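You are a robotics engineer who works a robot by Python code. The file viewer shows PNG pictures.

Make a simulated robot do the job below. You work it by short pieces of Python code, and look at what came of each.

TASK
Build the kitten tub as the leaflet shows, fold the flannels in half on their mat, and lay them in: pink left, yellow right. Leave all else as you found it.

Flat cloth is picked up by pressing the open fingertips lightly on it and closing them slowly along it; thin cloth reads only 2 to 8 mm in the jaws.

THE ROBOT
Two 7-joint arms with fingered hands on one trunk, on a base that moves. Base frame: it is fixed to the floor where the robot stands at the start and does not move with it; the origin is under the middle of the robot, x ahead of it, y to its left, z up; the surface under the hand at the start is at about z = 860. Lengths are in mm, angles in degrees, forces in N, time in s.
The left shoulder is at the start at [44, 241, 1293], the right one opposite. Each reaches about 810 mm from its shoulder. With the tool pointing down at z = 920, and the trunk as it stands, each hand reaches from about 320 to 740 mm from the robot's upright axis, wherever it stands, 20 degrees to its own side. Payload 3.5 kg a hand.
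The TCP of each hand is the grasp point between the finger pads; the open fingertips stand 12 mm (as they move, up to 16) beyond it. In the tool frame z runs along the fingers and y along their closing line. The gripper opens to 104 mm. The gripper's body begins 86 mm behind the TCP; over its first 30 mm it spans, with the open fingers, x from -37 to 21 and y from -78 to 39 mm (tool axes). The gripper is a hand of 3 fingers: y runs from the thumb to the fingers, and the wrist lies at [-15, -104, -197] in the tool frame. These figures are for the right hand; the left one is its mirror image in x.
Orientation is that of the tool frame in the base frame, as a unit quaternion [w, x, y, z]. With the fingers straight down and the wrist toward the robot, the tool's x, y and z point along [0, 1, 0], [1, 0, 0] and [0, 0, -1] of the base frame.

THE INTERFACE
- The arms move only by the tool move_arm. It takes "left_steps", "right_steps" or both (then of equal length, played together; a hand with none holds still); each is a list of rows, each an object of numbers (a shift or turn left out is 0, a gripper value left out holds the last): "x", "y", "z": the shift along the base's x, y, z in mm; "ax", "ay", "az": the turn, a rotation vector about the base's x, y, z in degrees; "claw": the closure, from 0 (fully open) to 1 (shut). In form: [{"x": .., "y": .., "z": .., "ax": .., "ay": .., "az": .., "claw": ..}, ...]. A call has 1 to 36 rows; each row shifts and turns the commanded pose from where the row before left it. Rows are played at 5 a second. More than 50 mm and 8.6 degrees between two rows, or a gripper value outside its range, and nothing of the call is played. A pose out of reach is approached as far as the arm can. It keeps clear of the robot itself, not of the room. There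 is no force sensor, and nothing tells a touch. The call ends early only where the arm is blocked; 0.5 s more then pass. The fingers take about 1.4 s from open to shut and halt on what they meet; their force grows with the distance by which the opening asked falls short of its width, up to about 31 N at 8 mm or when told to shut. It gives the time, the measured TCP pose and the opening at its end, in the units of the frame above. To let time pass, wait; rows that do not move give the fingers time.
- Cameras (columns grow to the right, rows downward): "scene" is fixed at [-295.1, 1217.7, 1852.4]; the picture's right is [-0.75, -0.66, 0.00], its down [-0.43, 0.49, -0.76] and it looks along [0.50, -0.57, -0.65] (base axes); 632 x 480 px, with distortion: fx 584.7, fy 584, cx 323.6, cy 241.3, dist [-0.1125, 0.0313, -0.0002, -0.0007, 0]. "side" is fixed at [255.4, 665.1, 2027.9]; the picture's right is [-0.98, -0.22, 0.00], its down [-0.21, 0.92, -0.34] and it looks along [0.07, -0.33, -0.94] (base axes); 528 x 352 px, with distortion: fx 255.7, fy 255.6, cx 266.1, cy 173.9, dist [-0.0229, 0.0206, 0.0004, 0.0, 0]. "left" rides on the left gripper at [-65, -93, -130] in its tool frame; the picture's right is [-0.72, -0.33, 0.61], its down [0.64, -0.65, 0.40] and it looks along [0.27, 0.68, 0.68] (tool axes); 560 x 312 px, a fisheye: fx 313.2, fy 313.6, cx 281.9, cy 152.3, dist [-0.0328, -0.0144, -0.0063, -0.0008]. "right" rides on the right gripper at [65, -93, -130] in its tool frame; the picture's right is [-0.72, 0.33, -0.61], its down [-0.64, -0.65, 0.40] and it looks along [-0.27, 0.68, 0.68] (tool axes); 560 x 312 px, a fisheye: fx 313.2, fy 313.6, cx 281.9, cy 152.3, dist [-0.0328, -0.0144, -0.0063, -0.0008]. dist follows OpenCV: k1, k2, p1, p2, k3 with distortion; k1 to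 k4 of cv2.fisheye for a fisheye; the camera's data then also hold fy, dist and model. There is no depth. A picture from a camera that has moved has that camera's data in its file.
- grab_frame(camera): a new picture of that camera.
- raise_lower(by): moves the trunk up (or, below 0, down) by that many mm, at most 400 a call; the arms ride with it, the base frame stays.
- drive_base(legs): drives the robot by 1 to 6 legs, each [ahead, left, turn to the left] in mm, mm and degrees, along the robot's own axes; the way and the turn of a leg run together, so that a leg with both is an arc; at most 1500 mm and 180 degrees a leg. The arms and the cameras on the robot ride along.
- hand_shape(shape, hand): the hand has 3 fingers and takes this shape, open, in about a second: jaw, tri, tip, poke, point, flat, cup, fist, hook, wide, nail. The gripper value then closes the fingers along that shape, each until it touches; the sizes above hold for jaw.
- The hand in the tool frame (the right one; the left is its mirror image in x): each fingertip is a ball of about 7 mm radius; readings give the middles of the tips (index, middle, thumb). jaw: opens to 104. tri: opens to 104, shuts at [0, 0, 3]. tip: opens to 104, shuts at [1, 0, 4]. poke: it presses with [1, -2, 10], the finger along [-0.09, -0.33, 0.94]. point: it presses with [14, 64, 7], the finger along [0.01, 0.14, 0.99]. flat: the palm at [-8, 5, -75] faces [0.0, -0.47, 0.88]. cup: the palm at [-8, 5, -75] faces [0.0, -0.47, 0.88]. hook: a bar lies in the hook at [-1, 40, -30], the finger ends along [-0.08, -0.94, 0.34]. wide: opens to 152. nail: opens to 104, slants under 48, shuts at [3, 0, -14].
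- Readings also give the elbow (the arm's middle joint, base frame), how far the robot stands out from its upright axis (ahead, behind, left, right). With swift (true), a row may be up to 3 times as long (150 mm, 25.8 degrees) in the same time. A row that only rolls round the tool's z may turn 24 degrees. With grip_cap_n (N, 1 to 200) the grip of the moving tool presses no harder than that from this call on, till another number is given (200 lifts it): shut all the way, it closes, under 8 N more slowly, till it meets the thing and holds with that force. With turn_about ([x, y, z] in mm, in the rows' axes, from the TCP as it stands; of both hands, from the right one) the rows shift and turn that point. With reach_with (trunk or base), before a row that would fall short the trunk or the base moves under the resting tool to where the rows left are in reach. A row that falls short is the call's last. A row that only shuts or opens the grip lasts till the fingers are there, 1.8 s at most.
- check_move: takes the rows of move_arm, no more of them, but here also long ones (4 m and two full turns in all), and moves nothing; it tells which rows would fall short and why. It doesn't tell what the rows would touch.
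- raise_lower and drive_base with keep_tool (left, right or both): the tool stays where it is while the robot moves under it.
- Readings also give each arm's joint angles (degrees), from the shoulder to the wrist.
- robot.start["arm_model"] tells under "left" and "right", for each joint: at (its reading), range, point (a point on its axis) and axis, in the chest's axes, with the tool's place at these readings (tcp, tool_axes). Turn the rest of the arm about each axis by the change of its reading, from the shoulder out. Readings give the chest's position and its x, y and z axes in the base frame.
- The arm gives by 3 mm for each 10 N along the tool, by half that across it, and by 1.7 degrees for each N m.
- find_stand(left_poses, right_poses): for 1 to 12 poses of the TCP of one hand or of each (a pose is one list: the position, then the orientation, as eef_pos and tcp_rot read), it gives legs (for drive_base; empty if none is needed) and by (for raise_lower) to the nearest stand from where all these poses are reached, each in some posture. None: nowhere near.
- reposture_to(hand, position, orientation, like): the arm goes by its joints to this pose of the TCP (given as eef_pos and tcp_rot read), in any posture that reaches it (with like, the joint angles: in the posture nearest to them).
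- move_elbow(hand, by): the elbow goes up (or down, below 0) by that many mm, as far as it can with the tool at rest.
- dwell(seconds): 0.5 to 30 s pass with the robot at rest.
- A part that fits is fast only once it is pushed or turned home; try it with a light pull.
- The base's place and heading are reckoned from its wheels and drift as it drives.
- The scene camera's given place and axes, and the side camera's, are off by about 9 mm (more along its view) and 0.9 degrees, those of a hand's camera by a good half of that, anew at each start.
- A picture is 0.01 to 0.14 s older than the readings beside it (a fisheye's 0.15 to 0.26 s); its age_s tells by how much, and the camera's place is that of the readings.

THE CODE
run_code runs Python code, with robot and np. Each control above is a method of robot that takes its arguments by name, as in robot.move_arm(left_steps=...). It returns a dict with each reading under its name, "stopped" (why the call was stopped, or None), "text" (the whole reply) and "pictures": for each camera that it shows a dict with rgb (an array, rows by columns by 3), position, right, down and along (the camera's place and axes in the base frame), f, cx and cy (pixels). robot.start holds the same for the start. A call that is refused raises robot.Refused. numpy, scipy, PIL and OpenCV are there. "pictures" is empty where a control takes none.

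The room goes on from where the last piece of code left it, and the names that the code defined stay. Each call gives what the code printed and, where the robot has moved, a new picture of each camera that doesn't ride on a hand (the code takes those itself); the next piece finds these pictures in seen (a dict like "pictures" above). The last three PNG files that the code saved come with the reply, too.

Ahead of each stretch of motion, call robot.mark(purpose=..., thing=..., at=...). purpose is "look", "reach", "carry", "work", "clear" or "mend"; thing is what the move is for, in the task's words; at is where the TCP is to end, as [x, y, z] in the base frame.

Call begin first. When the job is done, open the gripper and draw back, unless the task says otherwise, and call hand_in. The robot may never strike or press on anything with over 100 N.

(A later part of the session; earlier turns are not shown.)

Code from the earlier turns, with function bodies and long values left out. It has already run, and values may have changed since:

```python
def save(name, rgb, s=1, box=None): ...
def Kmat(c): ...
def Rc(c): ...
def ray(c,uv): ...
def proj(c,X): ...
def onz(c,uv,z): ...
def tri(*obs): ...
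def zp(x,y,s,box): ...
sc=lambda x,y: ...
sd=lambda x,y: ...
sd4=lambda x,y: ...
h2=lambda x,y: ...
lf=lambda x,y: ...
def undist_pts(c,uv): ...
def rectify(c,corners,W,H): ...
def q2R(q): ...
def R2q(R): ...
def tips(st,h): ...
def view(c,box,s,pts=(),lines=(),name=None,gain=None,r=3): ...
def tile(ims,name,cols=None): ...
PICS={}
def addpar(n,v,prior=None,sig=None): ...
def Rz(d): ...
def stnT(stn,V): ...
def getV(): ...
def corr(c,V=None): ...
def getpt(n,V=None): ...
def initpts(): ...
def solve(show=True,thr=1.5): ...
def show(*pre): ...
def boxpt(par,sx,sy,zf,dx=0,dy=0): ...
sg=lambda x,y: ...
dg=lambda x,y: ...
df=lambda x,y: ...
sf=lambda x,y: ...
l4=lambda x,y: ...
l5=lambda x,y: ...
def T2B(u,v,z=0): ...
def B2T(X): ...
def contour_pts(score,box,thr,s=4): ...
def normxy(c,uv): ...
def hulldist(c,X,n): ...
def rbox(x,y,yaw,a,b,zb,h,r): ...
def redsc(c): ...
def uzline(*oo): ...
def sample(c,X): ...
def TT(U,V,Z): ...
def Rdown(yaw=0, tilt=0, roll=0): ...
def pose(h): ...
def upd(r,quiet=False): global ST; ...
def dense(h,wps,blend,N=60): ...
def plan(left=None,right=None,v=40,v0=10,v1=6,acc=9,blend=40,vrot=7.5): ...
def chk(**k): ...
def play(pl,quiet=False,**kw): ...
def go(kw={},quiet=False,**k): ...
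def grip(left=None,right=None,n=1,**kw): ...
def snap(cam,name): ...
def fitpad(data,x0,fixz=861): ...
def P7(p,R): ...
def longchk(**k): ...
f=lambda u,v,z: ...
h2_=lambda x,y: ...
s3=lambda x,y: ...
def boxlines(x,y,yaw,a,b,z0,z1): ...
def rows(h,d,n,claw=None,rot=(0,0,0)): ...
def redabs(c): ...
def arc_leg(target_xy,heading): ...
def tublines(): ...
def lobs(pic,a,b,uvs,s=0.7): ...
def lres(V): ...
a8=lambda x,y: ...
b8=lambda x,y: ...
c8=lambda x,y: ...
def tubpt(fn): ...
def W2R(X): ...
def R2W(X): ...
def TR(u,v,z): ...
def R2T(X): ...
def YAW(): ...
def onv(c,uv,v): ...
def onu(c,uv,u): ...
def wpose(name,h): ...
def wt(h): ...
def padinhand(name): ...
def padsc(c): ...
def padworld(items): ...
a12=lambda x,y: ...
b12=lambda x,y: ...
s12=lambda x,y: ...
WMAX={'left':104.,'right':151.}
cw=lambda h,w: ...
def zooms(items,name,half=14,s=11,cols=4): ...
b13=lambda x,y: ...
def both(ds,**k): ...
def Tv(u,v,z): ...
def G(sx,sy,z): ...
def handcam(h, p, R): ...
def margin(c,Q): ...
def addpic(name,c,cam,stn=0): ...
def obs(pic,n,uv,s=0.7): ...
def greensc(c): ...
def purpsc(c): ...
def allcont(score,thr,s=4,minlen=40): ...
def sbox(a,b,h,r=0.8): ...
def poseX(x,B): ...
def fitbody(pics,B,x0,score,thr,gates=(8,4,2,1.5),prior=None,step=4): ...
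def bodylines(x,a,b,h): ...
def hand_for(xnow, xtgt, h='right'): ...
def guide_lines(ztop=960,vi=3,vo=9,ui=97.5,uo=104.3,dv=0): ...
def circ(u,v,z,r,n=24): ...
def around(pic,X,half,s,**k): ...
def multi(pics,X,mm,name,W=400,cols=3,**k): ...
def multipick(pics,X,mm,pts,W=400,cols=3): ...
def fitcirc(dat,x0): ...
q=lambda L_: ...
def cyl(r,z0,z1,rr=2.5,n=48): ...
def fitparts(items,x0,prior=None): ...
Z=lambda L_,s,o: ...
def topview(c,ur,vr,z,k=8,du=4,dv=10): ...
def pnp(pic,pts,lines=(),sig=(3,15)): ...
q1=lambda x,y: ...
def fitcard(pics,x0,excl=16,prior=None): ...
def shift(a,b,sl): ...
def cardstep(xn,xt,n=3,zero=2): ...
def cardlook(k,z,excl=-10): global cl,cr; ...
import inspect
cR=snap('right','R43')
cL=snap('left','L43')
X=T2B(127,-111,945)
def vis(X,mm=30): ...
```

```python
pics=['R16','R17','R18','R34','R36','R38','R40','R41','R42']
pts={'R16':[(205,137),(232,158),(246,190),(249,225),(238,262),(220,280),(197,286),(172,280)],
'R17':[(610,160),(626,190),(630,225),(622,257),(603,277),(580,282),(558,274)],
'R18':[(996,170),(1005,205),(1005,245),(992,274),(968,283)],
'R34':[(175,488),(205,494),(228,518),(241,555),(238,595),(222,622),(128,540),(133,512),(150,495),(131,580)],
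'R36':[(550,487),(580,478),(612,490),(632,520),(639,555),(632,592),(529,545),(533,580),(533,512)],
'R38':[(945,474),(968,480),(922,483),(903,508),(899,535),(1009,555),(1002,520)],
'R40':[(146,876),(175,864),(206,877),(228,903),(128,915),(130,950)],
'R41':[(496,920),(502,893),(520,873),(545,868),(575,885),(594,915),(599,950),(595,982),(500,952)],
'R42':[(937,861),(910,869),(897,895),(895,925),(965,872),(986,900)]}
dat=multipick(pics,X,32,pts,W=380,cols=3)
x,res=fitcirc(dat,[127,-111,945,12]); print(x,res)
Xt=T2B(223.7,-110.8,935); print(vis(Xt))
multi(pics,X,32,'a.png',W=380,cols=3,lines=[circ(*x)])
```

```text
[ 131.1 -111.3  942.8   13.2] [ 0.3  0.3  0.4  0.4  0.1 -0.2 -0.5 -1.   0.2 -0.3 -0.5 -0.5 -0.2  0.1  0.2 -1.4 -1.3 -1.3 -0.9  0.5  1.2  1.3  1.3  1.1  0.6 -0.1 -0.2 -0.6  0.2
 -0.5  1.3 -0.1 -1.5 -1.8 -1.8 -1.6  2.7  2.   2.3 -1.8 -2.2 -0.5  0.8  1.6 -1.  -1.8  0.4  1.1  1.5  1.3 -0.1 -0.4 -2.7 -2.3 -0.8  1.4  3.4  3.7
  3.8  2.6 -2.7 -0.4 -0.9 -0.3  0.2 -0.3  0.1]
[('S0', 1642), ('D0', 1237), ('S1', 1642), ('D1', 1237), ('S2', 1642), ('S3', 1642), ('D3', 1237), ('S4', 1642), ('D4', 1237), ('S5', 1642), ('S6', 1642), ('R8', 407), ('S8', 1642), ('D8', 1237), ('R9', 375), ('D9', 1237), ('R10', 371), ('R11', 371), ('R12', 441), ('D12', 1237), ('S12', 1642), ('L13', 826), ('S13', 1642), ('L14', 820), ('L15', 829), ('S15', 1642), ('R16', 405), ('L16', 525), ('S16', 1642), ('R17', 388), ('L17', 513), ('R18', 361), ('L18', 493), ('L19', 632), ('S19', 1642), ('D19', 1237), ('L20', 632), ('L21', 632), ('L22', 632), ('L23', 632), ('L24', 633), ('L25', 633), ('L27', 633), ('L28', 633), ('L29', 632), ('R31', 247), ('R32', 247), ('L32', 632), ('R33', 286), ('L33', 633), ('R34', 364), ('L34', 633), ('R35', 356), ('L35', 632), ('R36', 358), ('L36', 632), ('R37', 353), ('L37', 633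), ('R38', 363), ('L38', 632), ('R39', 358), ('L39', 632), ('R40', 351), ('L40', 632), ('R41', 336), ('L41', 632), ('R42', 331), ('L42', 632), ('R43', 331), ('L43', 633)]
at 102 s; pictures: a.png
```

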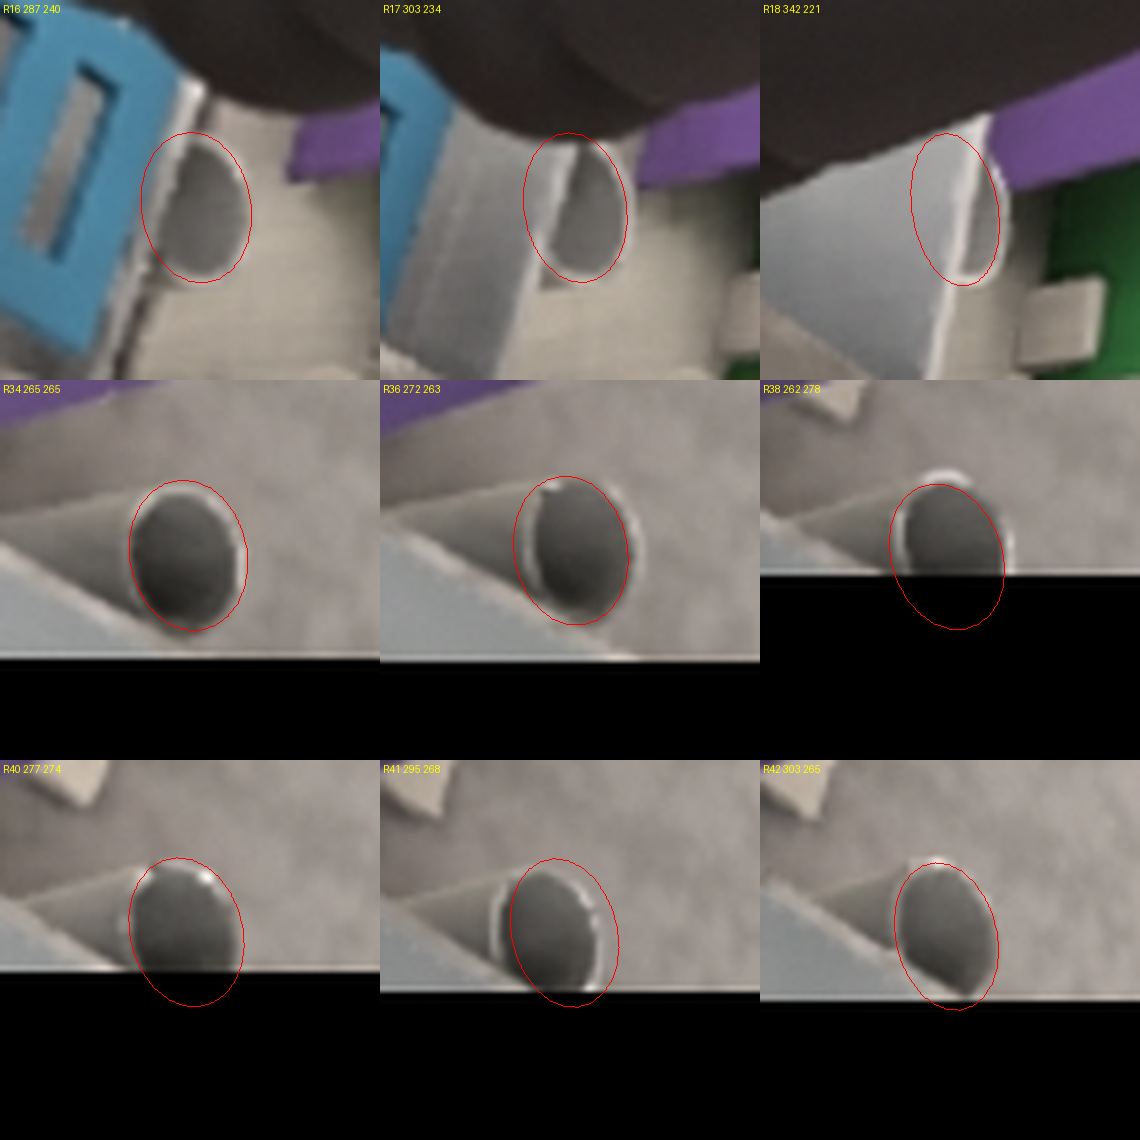

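```python
TUBE=np.array([131.2,-111.0,943.])
Xt=T2B(223.7,-110.8,935)
multi(['S0','R8','R10','R12','R16','R17','R18','L16','L19'],Xt,85,'a.png',W=400,cols=3)
multi(['R31','R32','R33','R34','R38','L18','L32','L14','D0'],Xt,85,'b.png',W=400,cols=3)
```

```text
at 102 s; pictures: a.png, b.png
```

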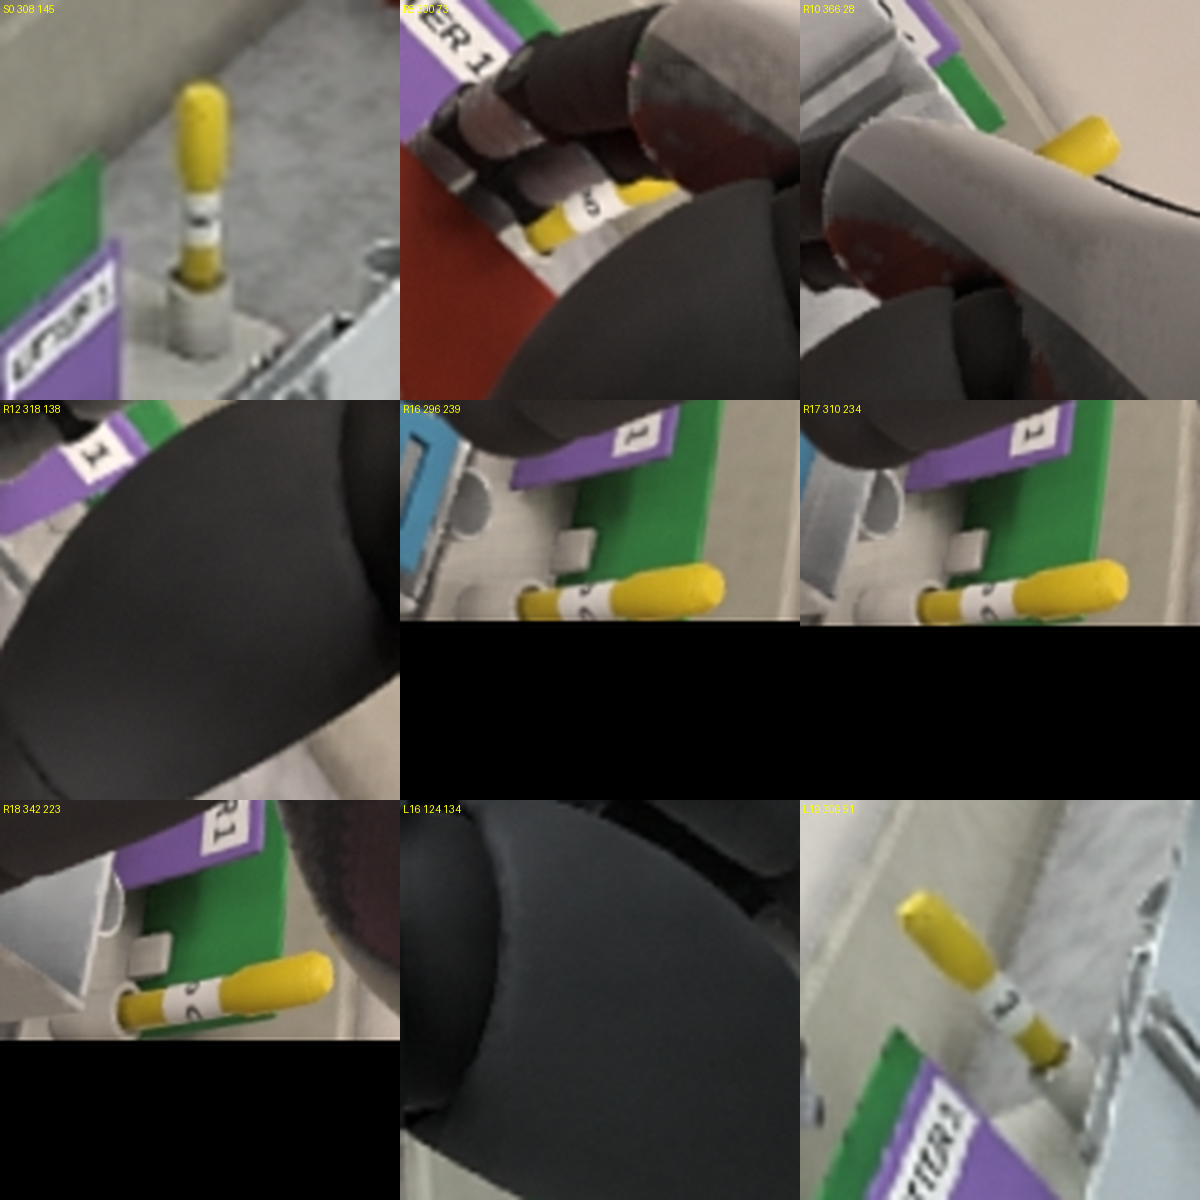

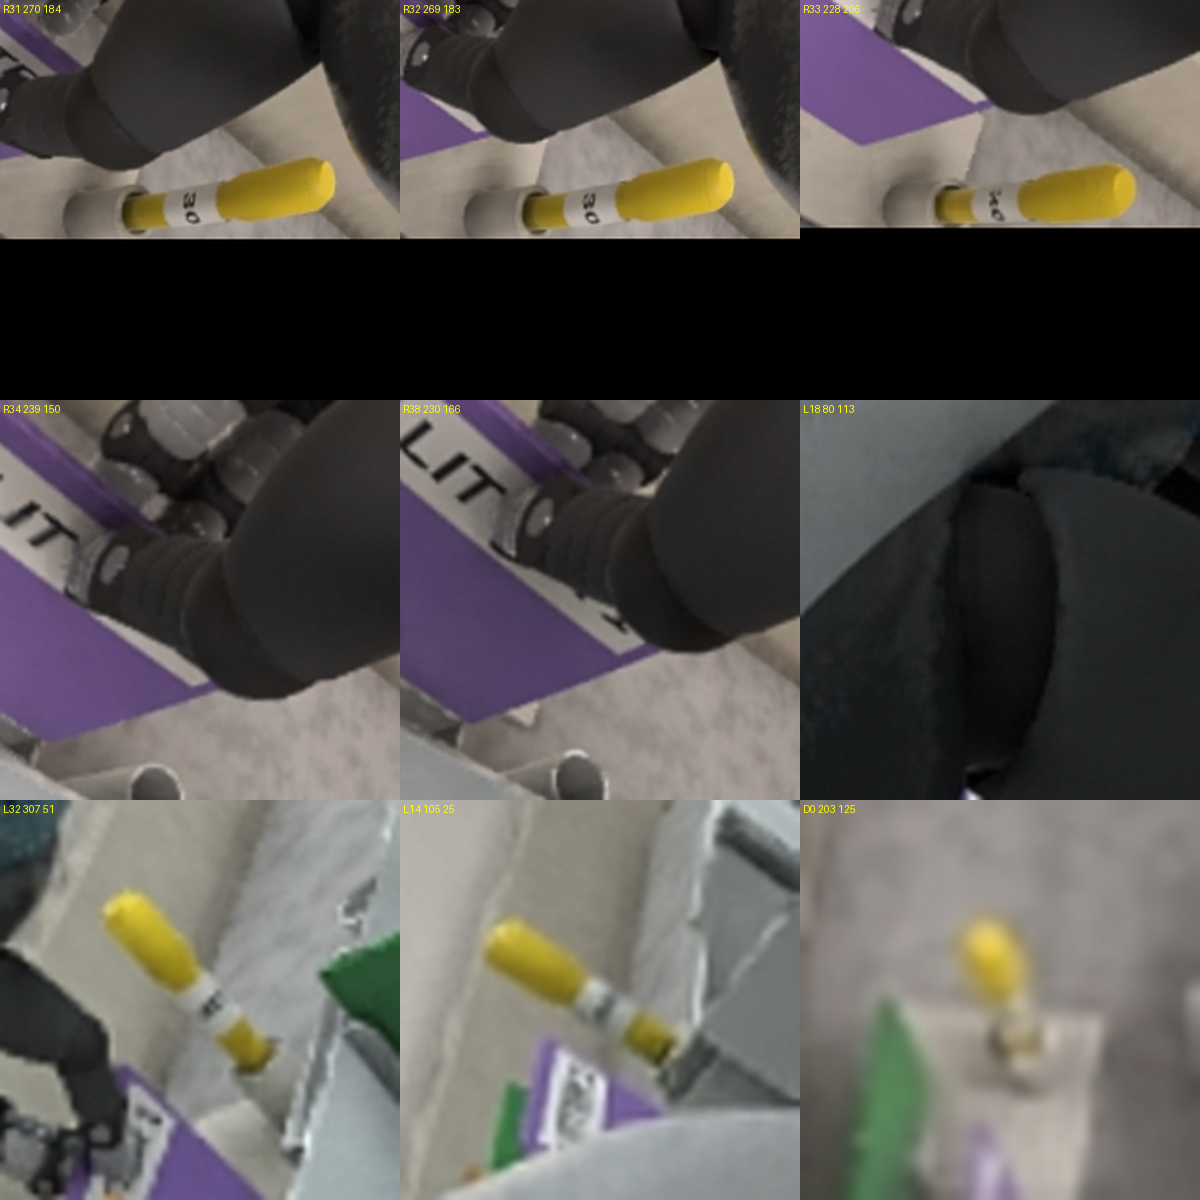

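```python
import cv2
def ymask(c):
    a=c['rgb'].astype(float); return ((a[...,0]+a[...,1])/2-a[...,2])/( (a[...,0]+a[...,1])/2+10)
def ray(c,uv):
    X=onz(c,uv,900.); d=X-c['position']; return d/np.linalg.norm(d)
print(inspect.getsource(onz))
def ycont(pic,X,mm=70,thr=0.45):
    c=corr(pic); m=ymask(c).astype(np.float32); k=6
    M=cv2.resize(m,None,fx=k,fy=k,interpolation=cv2.INTER_CUBIC)
    cs,_=cv2.findContours((M>thr).astype(np.uint8),cv2.RETR_EXTERNAL,cv2.CHAIN_APPROX_NONE)
    u=proj(c,X); 
    best=min(cs,key=lambda cc:-cv2.pointPolygonTest(cc,(float((u[0]+.5)*k),float((u[1]+.5)*k)),True))
    return c,(best[:,0,:]+.5)/k-.5
for pic in ['S0','R16','R17','R18','R31','R32','R33','L19','L32','L14']:
    c,uv=ycont(pic,T2B(223.7,-110.8,975))
    # signed distance of rays from nominal axis, and height
    A=T2B(223.7,-110.8,0); out=[]
    for p in uv[::3]:
        d=ray(c,p); 
        if d@c['along']<0: d=-d
        n=np.cross(d,[0,0,1.]); n/=np.linalg.norm(n); s=(c['position']-A)@n
        t=((A-c['position'])[:2]@d[:2])/(d[:2]@d[:2]); out.append((c['position'][2]+t*d[2],s))
    out=np.array(out); txt=''
    for z in (955,962,970,980,988):
        s=out[np.abs(out[:,0]-z)<3,1]
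        if (s>0).any() and (s<0).any(): a,b=s[s>0].mean(),s[s<0].mean(); txt+=' z%d c%.1f r%.1f |'%(z,(a+b)/2,(a-b)/2)
    print(pic,np.round(Rz(-8.21)@n,2),txt,'ztop',out[:,0].max().round(1))
```

```text
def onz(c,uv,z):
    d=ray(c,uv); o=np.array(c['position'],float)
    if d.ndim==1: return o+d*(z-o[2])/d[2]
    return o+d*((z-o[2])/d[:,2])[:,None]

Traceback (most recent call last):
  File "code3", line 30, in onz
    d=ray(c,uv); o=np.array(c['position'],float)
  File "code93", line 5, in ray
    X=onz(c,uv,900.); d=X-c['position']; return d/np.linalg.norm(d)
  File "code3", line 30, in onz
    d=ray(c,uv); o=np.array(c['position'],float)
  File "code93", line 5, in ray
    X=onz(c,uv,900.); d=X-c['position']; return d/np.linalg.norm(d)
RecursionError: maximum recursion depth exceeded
at 102 s; pictures: none, as the robot has not moved
```

```python
import linecache
def ray(c,uv):
    p=np.array(uv,float).reshape(-1,1,2)
    if c['model']=='fisheye': n=cv2.fisheye.undistortPoints(p,Kmat(c),np.array(c['dist'],float))
    else: n=cv2.undistortPointsIter(p,Kmat(c),np.array(c['dist'],float),None,None,(3,50,1e-9))
    n=n.reshape(-1,2); d=np.c_[n,np.ones(len(n))]@Rc(c)
    d/=np.linalg.norm(d,axis=1)[:,None]
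    return d if np.ndim(uv)>1 else d[0]
# did I clash with other names?
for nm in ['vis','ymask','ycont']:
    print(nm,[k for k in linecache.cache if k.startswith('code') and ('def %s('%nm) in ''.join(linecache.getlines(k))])
for pic in ['S0','R16','R17','R18','R31','R32','R33','L19','L32','L14']:
    c,uv=ycont(pic,T2B(223.7,-110.8,975))
    A=T2B(223.7,-110.8,0); out=[]
    for p in uv[::2]:
        d=ray(c,p)
        n=np.cross(d,[0,0,1.]); n/=np.linalg.norm(n); s=(c['position']-A)@n
        t=((A-c['position'])[:2]@d[:2])/(d[:2]@d[:2]); out.append((c['position'][2]+t*d[2],s))
    out=np.array(out); txt=''
    for z in (955,962,970,980,988):
        s=out[np.abs(out[:,0]-z)<3,1]
        if (s>0).any() and (s<0).any(): a,b=s[s>0].mean(),s[s<0].mean(); txt+=' z%d c%.1f r%.1f |'%(z,(a+b)/2,(a-b)/2)
    print(pic,np.round(Rz(-8.21)@n,2).tolist(),txt,'ztop',out[:,0].max().round(1))
```

```text
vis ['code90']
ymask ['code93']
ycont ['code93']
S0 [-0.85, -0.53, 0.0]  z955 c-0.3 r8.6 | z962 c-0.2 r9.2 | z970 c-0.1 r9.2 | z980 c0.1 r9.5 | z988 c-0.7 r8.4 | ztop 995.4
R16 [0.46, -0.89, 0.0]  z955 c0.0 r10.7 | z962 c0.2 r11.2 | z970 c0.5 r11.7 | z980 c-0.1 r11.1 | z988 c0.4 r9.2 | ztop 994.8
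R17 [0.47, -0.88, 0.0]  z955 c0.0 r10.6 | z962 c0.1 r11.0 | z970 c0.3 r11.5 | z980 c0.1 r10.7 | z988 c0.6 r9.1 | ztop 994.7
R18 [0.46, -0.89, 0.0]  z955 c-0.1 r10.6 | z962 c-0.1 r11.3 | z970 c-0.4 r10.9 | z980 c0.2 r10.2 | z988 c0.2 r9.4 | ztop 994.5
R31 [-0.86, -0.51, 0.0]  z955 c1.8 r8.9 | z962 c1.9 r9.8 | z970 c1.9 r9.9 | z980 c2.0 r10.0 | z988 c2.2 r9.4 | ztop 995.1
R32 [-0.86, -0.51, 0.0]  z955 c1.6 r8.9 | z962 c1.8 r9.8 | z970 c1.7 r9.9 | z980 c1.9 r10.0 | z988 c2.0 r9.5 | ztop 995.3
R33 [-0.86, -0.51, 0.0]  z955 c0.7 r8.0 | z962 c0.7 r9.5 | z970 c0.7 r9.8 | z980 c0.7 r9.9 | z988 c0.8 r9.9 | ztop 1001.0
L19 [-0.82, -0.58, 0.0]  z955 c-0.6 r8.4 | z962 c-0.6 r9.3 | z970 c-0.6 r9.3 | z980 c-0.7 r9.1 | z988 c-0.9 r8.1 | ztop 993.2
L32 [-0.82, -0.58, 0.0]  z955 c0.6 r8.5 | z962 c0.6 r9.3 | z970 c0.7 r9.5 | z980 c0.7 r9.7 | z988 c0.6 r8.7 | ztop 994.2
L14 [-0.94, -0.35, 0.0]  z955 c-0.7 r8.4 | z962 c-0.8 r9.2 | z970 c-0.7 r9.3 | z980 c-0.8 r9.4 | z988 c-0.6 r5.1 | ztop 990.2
at 102 s; pictures: none, as the robot has not moved
```

```python
Y=YAW(); print(Y, WMAX)
print([ (j['range']) for j in robot.start['arm_model']['right']['joints']] if 'joints' in robot.start['arm_model']['right'] else robot.start['arm_model']['right'])
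p,R=pose('right')
for yaw,tilt in [(Y,0),(Y,4),(Y-15,0),(Y-15,4),(Y+15,0)]:
    Rt=Rdown(yaw,tilt)
    print(yaw,tilt); longchk(right=[(p+[0,0,38],R),(TR(223.5,-111,1025),Rt),(TR(223.5,-111,980),Rt),(TR(223.5,-111,1072),Rt),(TR(131,-111,1072),Rt),(TR(131,-111,990),Rt)])
```

```text
8.718002477689362 {'left': 104.0, 'right': 151.0}
{'at': [51.05, 18.57, -45.57, 101.17, 20.29, -94.75, 46.7], 'range': [[-66.0, 170.0], [-23.0, 147.0], [-147.0, 147.0], [2.0, 144.0], [-164.0, 164.0], [-115.0, 115.0], [-172.0, 172.0]], 'point': [[20.0, -173.5, 0.0], [20.0, -240.5, 0.0], [86.7, -269.3, -53.9], [260.1, -317.1, -168.2], [325.5, -257.7, -137.4], [413.0, -120.3, -41.0], [449.0, -120.3, -82.5]], 'axis': [[0.0, -1.0, 0.0], [-0.6286, 0.0, -0.7777], [0.7372, -0.3185, -0.5959], [0.2755, -0.6636, 0.6955], [0.4624, 0.7258, 0.5093], [0.5507, -0.6852, 0.4766], [0.6543, -0.0002, -0.7562]], 'slides': [False, False, False, False, False, False, False], 'tcp': [530.5, -105.2, -230.7], 'tool_axes': [[-0.0005, 1.0, -0.0007], [0.9977, 0.0006, 0.0674], [0.0674, -0.0007, -0.9977]]}
8.718002477689362 0
every row is in reach
right fingertips at the last pose, as now bent (base frame): [[499.0, 189.0, 983.0], [501.0, 177.0, 984.0], [488.0, 185.0, 986.0]]
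8.718002477689362 4
every row is in reach
right fingertips at the last pose, as now bent (base frame): [[500.0, 189.0, 983.0], [501.0, 177.0, 984.0], [488.0, 185.0, 985.0]]
-6.281997522310638 0
every row is in reach
right fingertips at the last pose, as now bent (base frame): [[500.0, 187.0, 983.0], [499.0, 174.0, 984.0], [488.0, 186.0, 986.0]]
-6.281997522310638 4
every row is in reach
right fingertips at the last pose, as now bent (base frame): [[501.0, 187.0, 983.0], [499.0, 174.0, 984.0], [488.0, 186.0, 985.0]]
23.71800247768936 0
every row is in reach
right fingertips at the last pose, as now bent (base frame): [[498.0, 191.0, 983.0], [503.0, 179.0, 984.0], [488.0, 184.0, 986.0]]
at 102 s; pictures: scene, side
```

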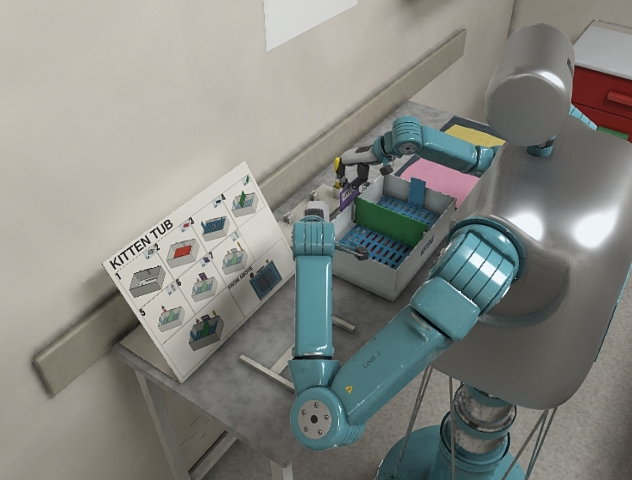

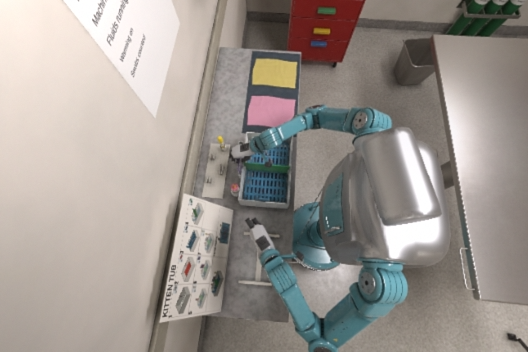

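```python
robot.mark(purpose="clear",thing="card",at=[461,295,1042])
play(dict(right_steps=rows('right',(0,0,4.0),1)+[dict(claw=cw('right',26))]))
p,R=pose('right')
Rth=Rdown(Y,2)
pre=TR(222.5,-109.3,1020)
robot.mark(purpose="reach",thing="thermometer",at=TR(222.5,-109.3,980).tolist())
go(right=[(p+[0,0,46],R,cw('right',28)),(TR(215,-101,1050),Rth,cw('right',44)),(pre,Rth,cw('right',44))],v=35,v1=3,blend=22)
play(dict(right_steps=rows('right',(0,0,0),1)),quiet=True)
cR=snap('right','R44'); cL=snap('left','L44')
print(R2T(pose('right')[0]))
def thlines(u,v,z0=863,r=10): return [circ(u,v,z0+128,r),circ(u,v,z0+97,r),circ(u,v,z0+40,8),[T2B(u,v,z0),T2B(u,v,z0+132)]]
tile([view(cR,(0,0,560,312),1.8,lines=thlines(223.5,-111)),view(cL,(200,0,560,200),2.8,lines=thlines(223.5,-111))],'a.png',1)
```

```text
left [ 316.2  569.2 1093.5] yaw -44.3 z [0.284, -0.271, -0.92] w 39.7 q [25.6, 40.4, -22.7, 136.5, 56.8, -66.1, 2.6]
right [ 460.3  295.4 1000.1] yaw 11.3 z [0.113, 0.06, -0.992] w 25.8 q [31.1, 33.8, -32.4, 118.5, 19.7, -83.1, 40.7]
t 103.8 base [-64.0, 406.4, 9.0] chest [-37.8, 413.0, 1294.8]
left [ 316.2  569.1 1093.5] yaw -44.3 z [0.284, -0.271, -0.92] w 39.7 q [25.6, 40.4, -22.7, 136.5, 56.8, -66.1, 2.6]
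right [ 583.6  199.6 1021.7] yaw 8.8 z [0.033, 0.008, -0.999] w 44.5 q [47.6, 34.0, -27.1, 86.0, 33.4, -76.2, 20.6]
t 106.1 base [-64.0, 406.4, 9.0] chest [-37.8, 412.9, 1294.8]
[ 223.1 -110.8 1021.8]
at 106 s; pictures: scene, side, a.png
```

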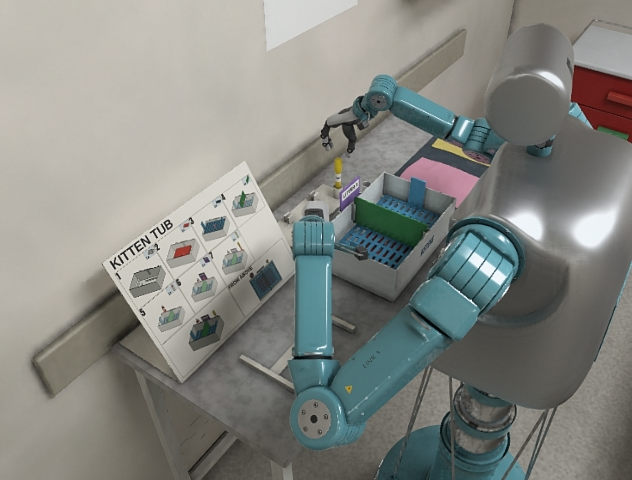

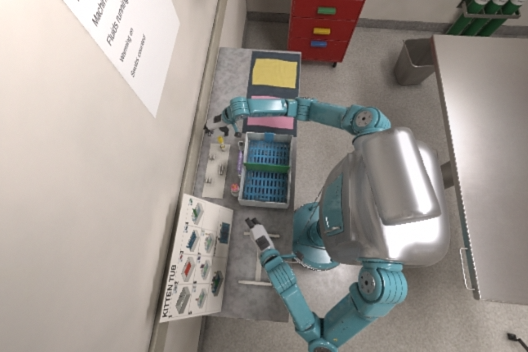

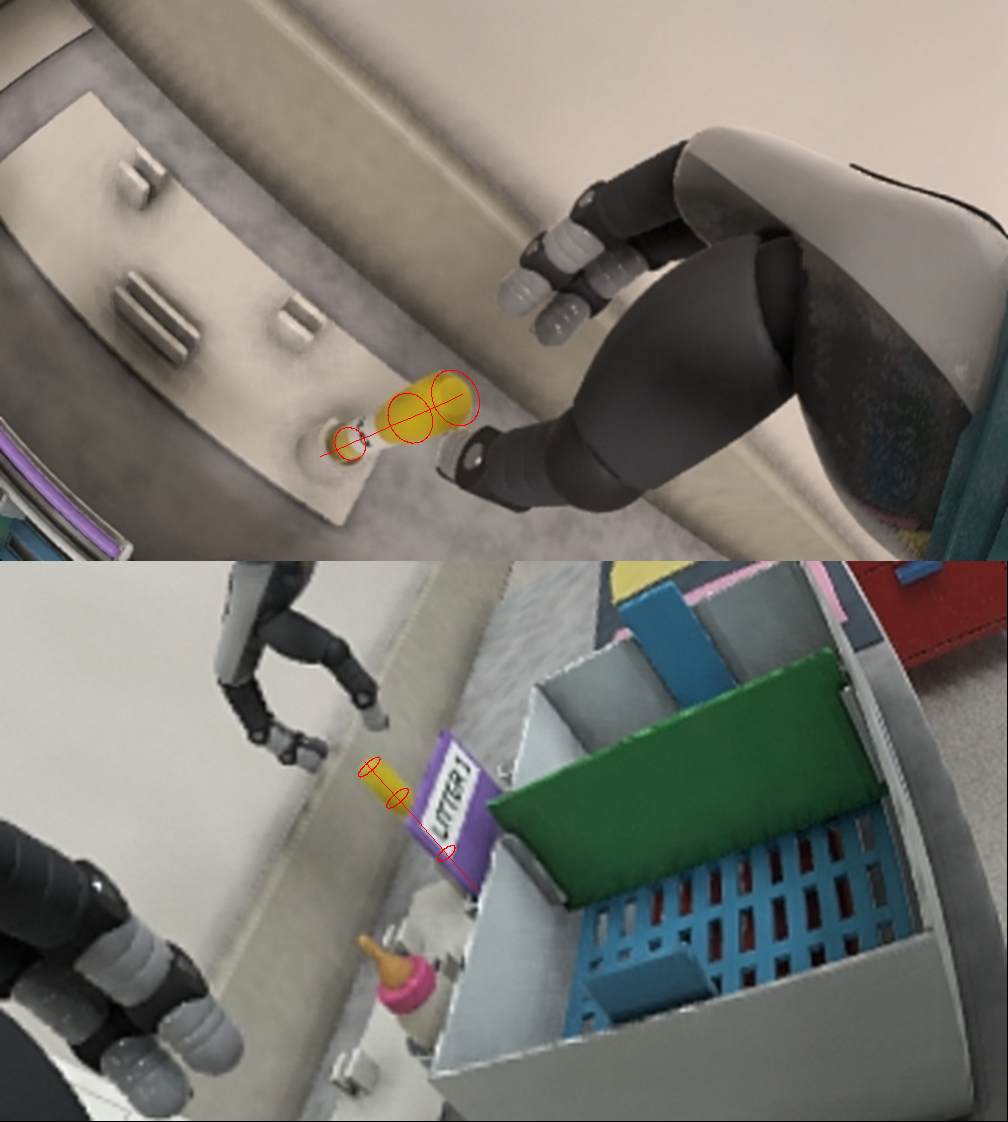

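```python
go(right=[(TR(222.5,-109.3,978),Rth,cw('right',42))],v=22,v1=4)
grip(right=1.0,grip_cap_n=16)
cR=snap('right','R45'); cL=snap('left','L45')
print(R2T(pose('right')[0]))
tile([view(cR,(0,0,560,312),1.8,lines=thlines(223.5,-111)),view(cL,(200,0,560,200),2.8,lines=thlines(223.5,-111))],'a.png',1)
```

```text
left [ 316.2  569.2 1093.4] yaw -44.3 z [0.284, -0.271, -0.92] w 39.7 q [25.6, 40.4, -22.7, 136.5, 56.8, -66.1, 2.6]
right [581.4 201.1 978. ] yaw 8.5 z [0.029, 0.004, -1.0] w 43.2 q [43.9, 33.0, -27.9, 83.2, 31.1, -70.7, 20.6]
t 107.6 base [-64.0, 406.4, 9.0] chest [-37.8, 413.0, 1294.8]
left [ 316.1  569.2 1093.4] yaw -44.3 z [0.284, -0.271, -0.92] w 39.7 q [25.6, 40.4, -22.7, 136.5, 56.8, -66.1, 2.6]
right [581.4 201.2 978.5] yaw 8.4 z [0.031, 0.005, -1.0] w 10.7 q [43.9, 33.0, -27.9, 83.2, 31.1, -70.7, 20.6]
t 109.4 base [-64.0, 406.4, 9.0] chest [-37.8, 413.0, 1294.8]
[ 221.1 -108.8  978.5]
at 109 s; pictures: scene, side, a.png
```

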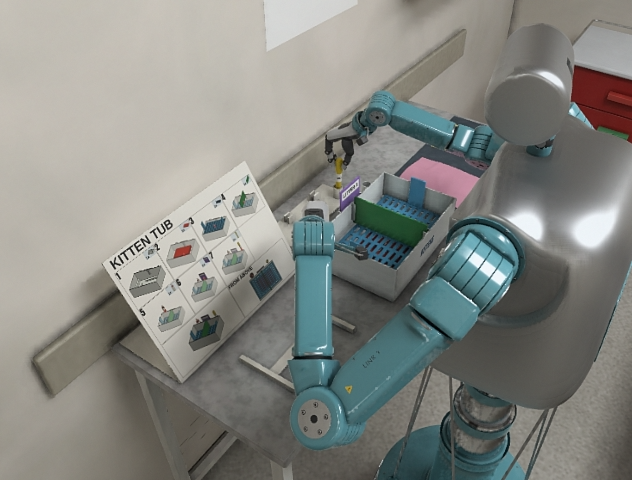

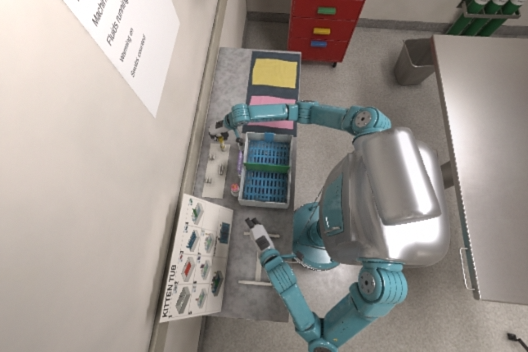

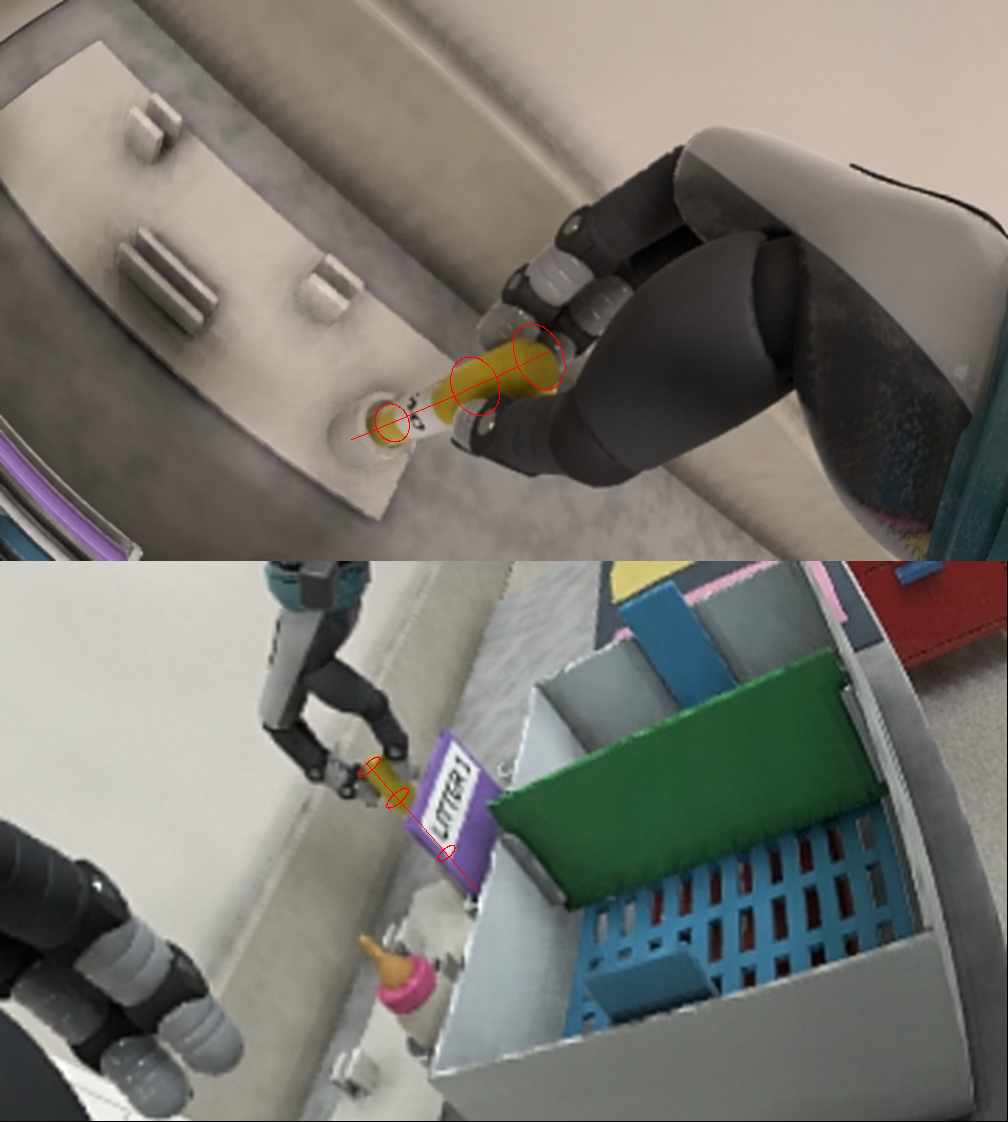

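```python
robot.mark(purpose="carry",thing="thermometer",at=TR(131,-109,1010).tolist())
p,R=pose('right'); pg=p.copy()
go(right=[(p+[0,0,52],R,1.0)],v=18,v0=5,v1=5)
cR=snap('right','R46'); cL=snap('left','L46'); cS=snap('scene','S46')
p=pose('right')[0]; print(R2T(p)); dz=p[2]-pg[2]
L=thlines(223.5,-111,863+dz)
tile([view(cR,(140,130,380,312),4,lines=L),view(cL,(290,20,420,130),7,lines=L),view(cS,(300,110,380,210),8,lines=L)],'a.png',2)
```

```text
left [ 316.2  569.1 1093.4] yaw -44.3 z [0.284, -0.271, -0.92] w 39.7 q [25.6, 40.4, -22.7, 136.5, 56.8, -66.1, 2.6]
right [ 582.4  200.6 1031.1] yaw 8.4 z [0.031, 0.005, -1.0] w 9.0 q [49.0, 34.8, -28.1, 86.7, 34.2, -77.6, 21.6]
t 110.7 base [-64.0, 406.4, 9.0] chest [-37.8, 412.9, 1294.6]
[ 222.  -109.6 1031.1]
at 111 s; pictures: scene, side, a.png
```

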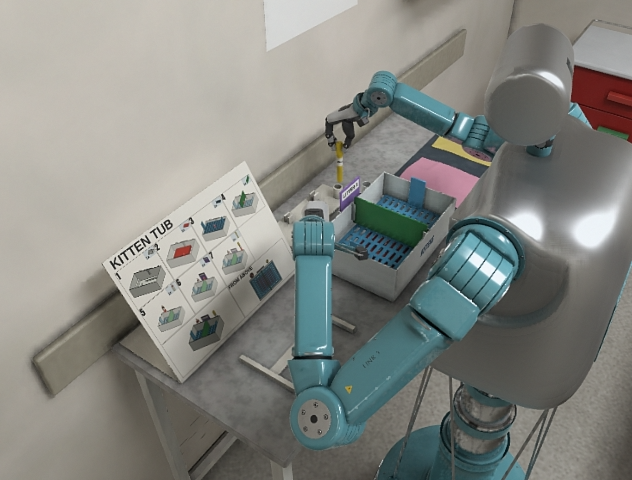

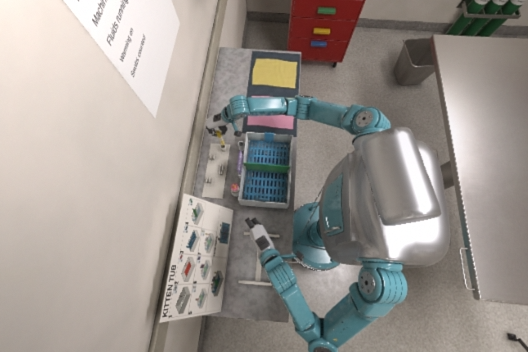

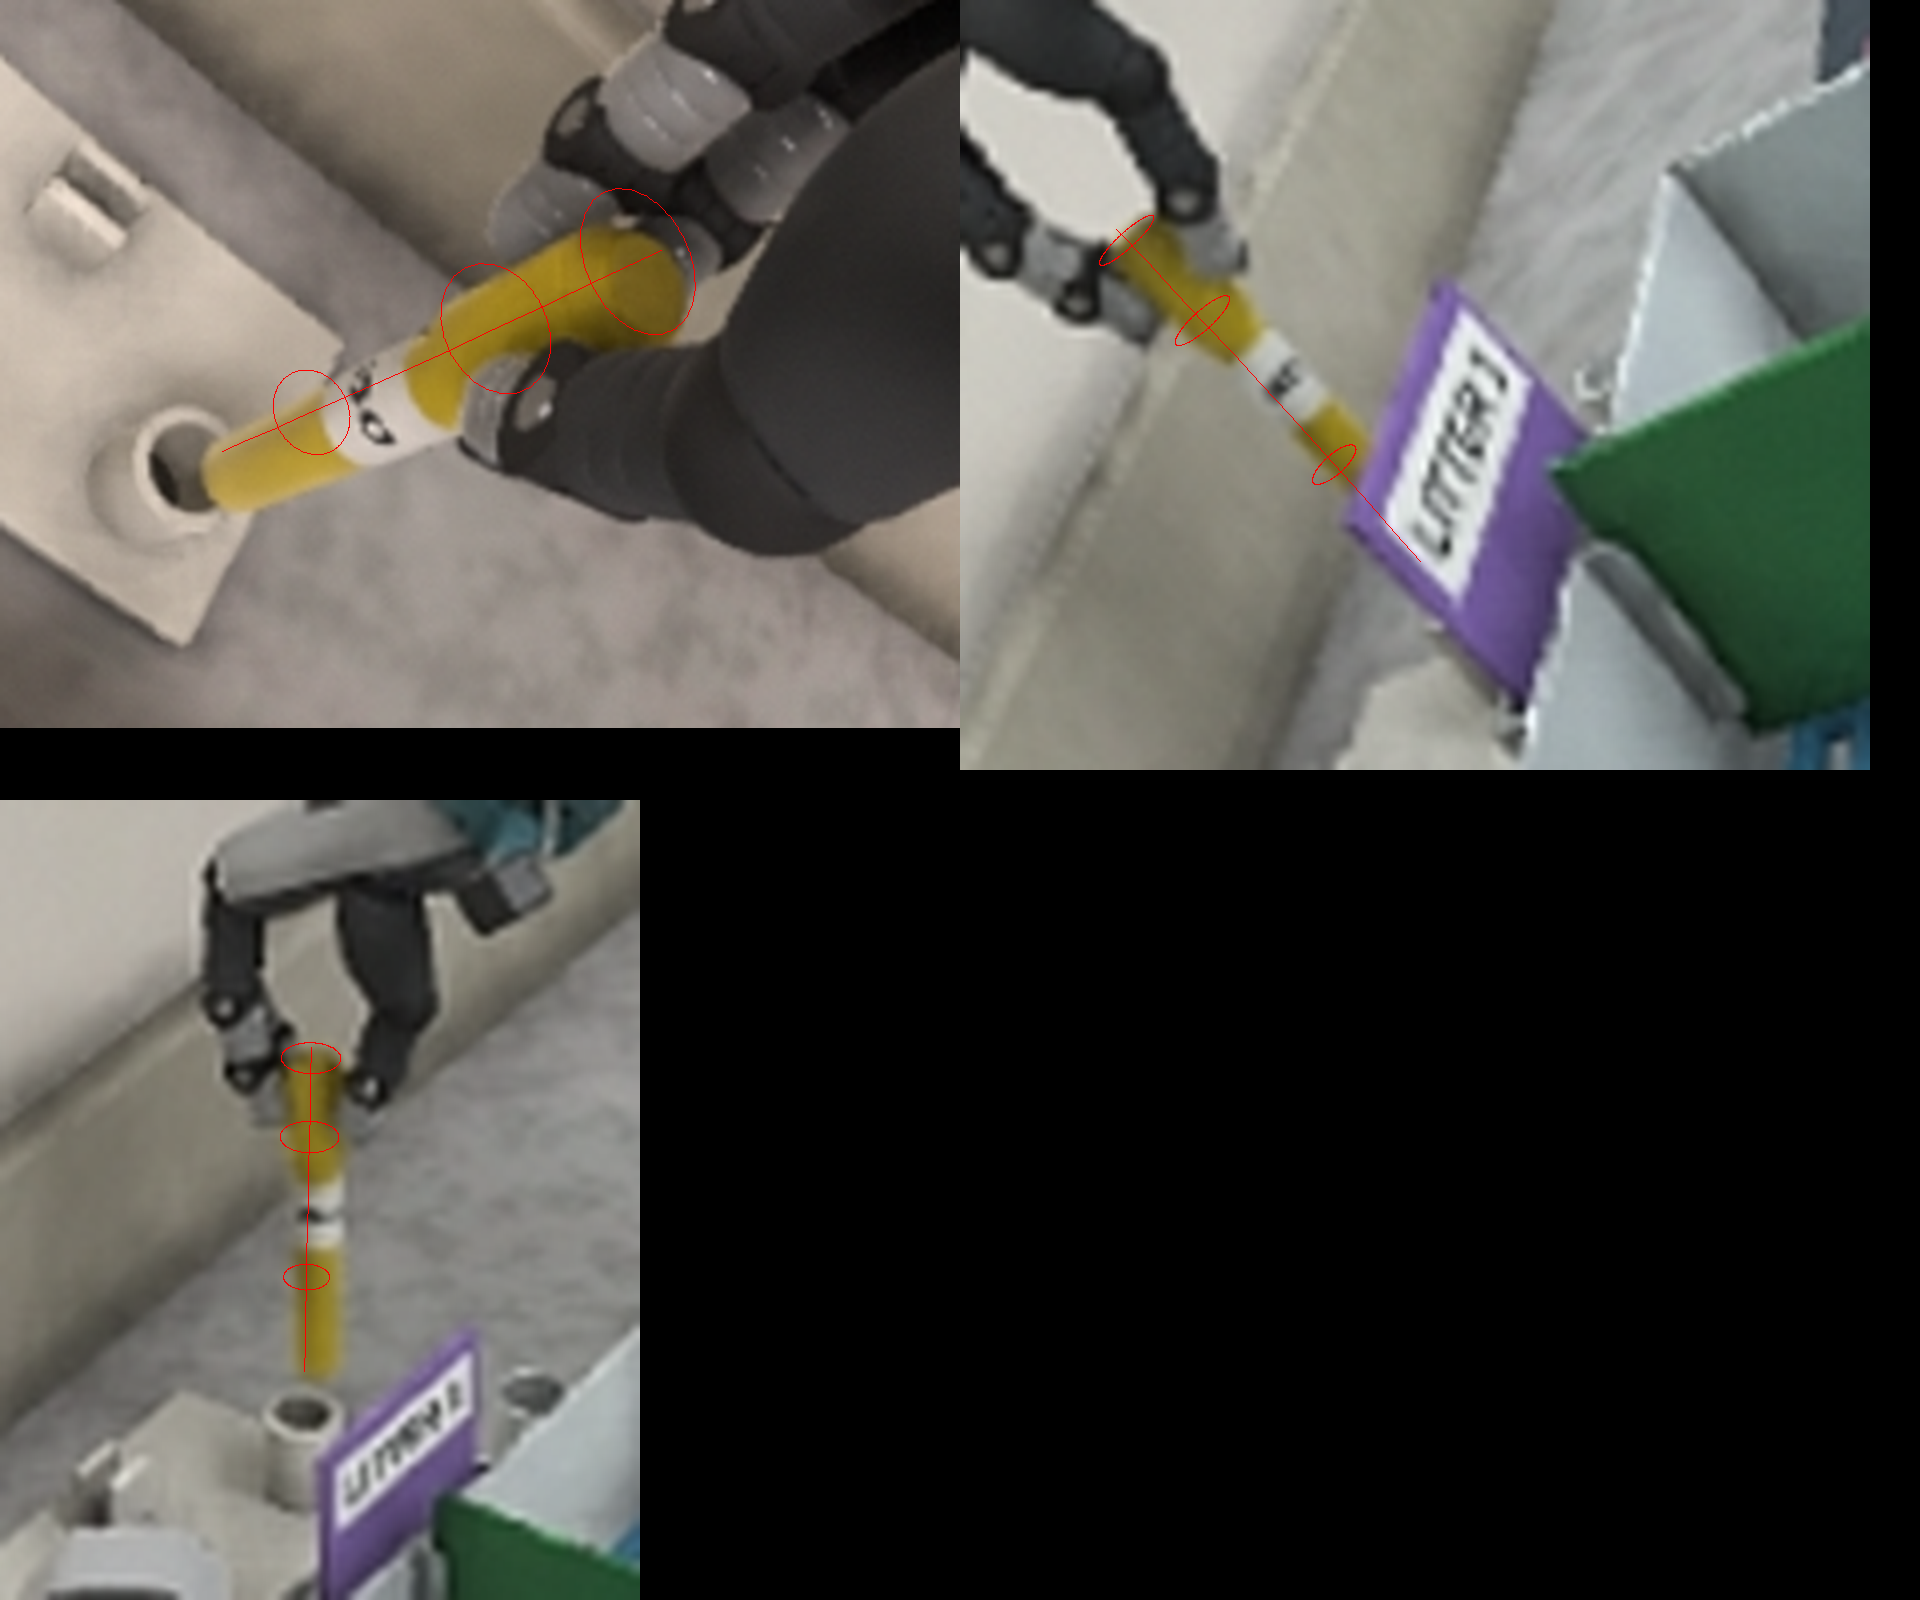

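```python
c=corr('R46'); p,R=pose('right')
tipz=863+dz
tip=B2T(onz(c,zp(234,474,4,(140,130)),tipz+2)); print('tip',tip, 'off',tip-R2T(p))
off=tip-R2T(p); off[2]=tipz-p[2]
tgt=np.r_[TUBE[:2]-off[:2],TUBE[2]+6-off[2]]; print(tgt)
go(right=[(np.r_[p[:2],tgt[2]+14],R,1.0),(TR(tgt[0]+8,tgt[1],tgt[2]+14),R,1.0),(TR(*tgt),R,1.0)],v=26,v0=6,v1=2,acc=6,blend=20)
play(dict(right_steps=rows('right',(0,0,0),1)),quiet=True)
cR=snap('right','R47'); cL=snap('left','L47'); cS=snap('scene','S47')
p=R2T(pose('right')[0]); print(p, 'tip',p+off)
t=p+off
L=[circ(*TUBE,13),circ(t[0],t[1],t[2]+2,7.5)]
tile([view(cR,(140,150,320,312),5,lines=L),view(cS,(340,140,400,210),12,lines=L),view(cR,(140,150,320,312),5),view(cL,(330,30,420,100),10,lines=L)],'a.png',2)
```

```text
tip [ 220.  -115.   917.6] off [  -2.    -5.4 -113.5]
[ 133.2 -105.6 1064.5]
left [ 316.2  569.2 1093.4] yaw -44.3 z [0.284, -0.271, -0.92] w 39.7 q [25.6, 40.4, -22.7, 136.5, 56.8, -66.1, 2.6]
right [ 495.   192.1 1063.6] yaw 8.4 z [0.031, 0.005, -1.0] w 8.6 q [38.9, 43.8, -21.7, 112.5, 37.9, -89.2, 31.1]
t 113.0 base [-64.0, 406.4, 9.0] chest [-37.7, 413.0, 1294.6]
[ 134.2 -104.7 1063.4] tip [ 132.2 -110.1  947.9]
at 113 s; pictures: scene, side, a.png
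```

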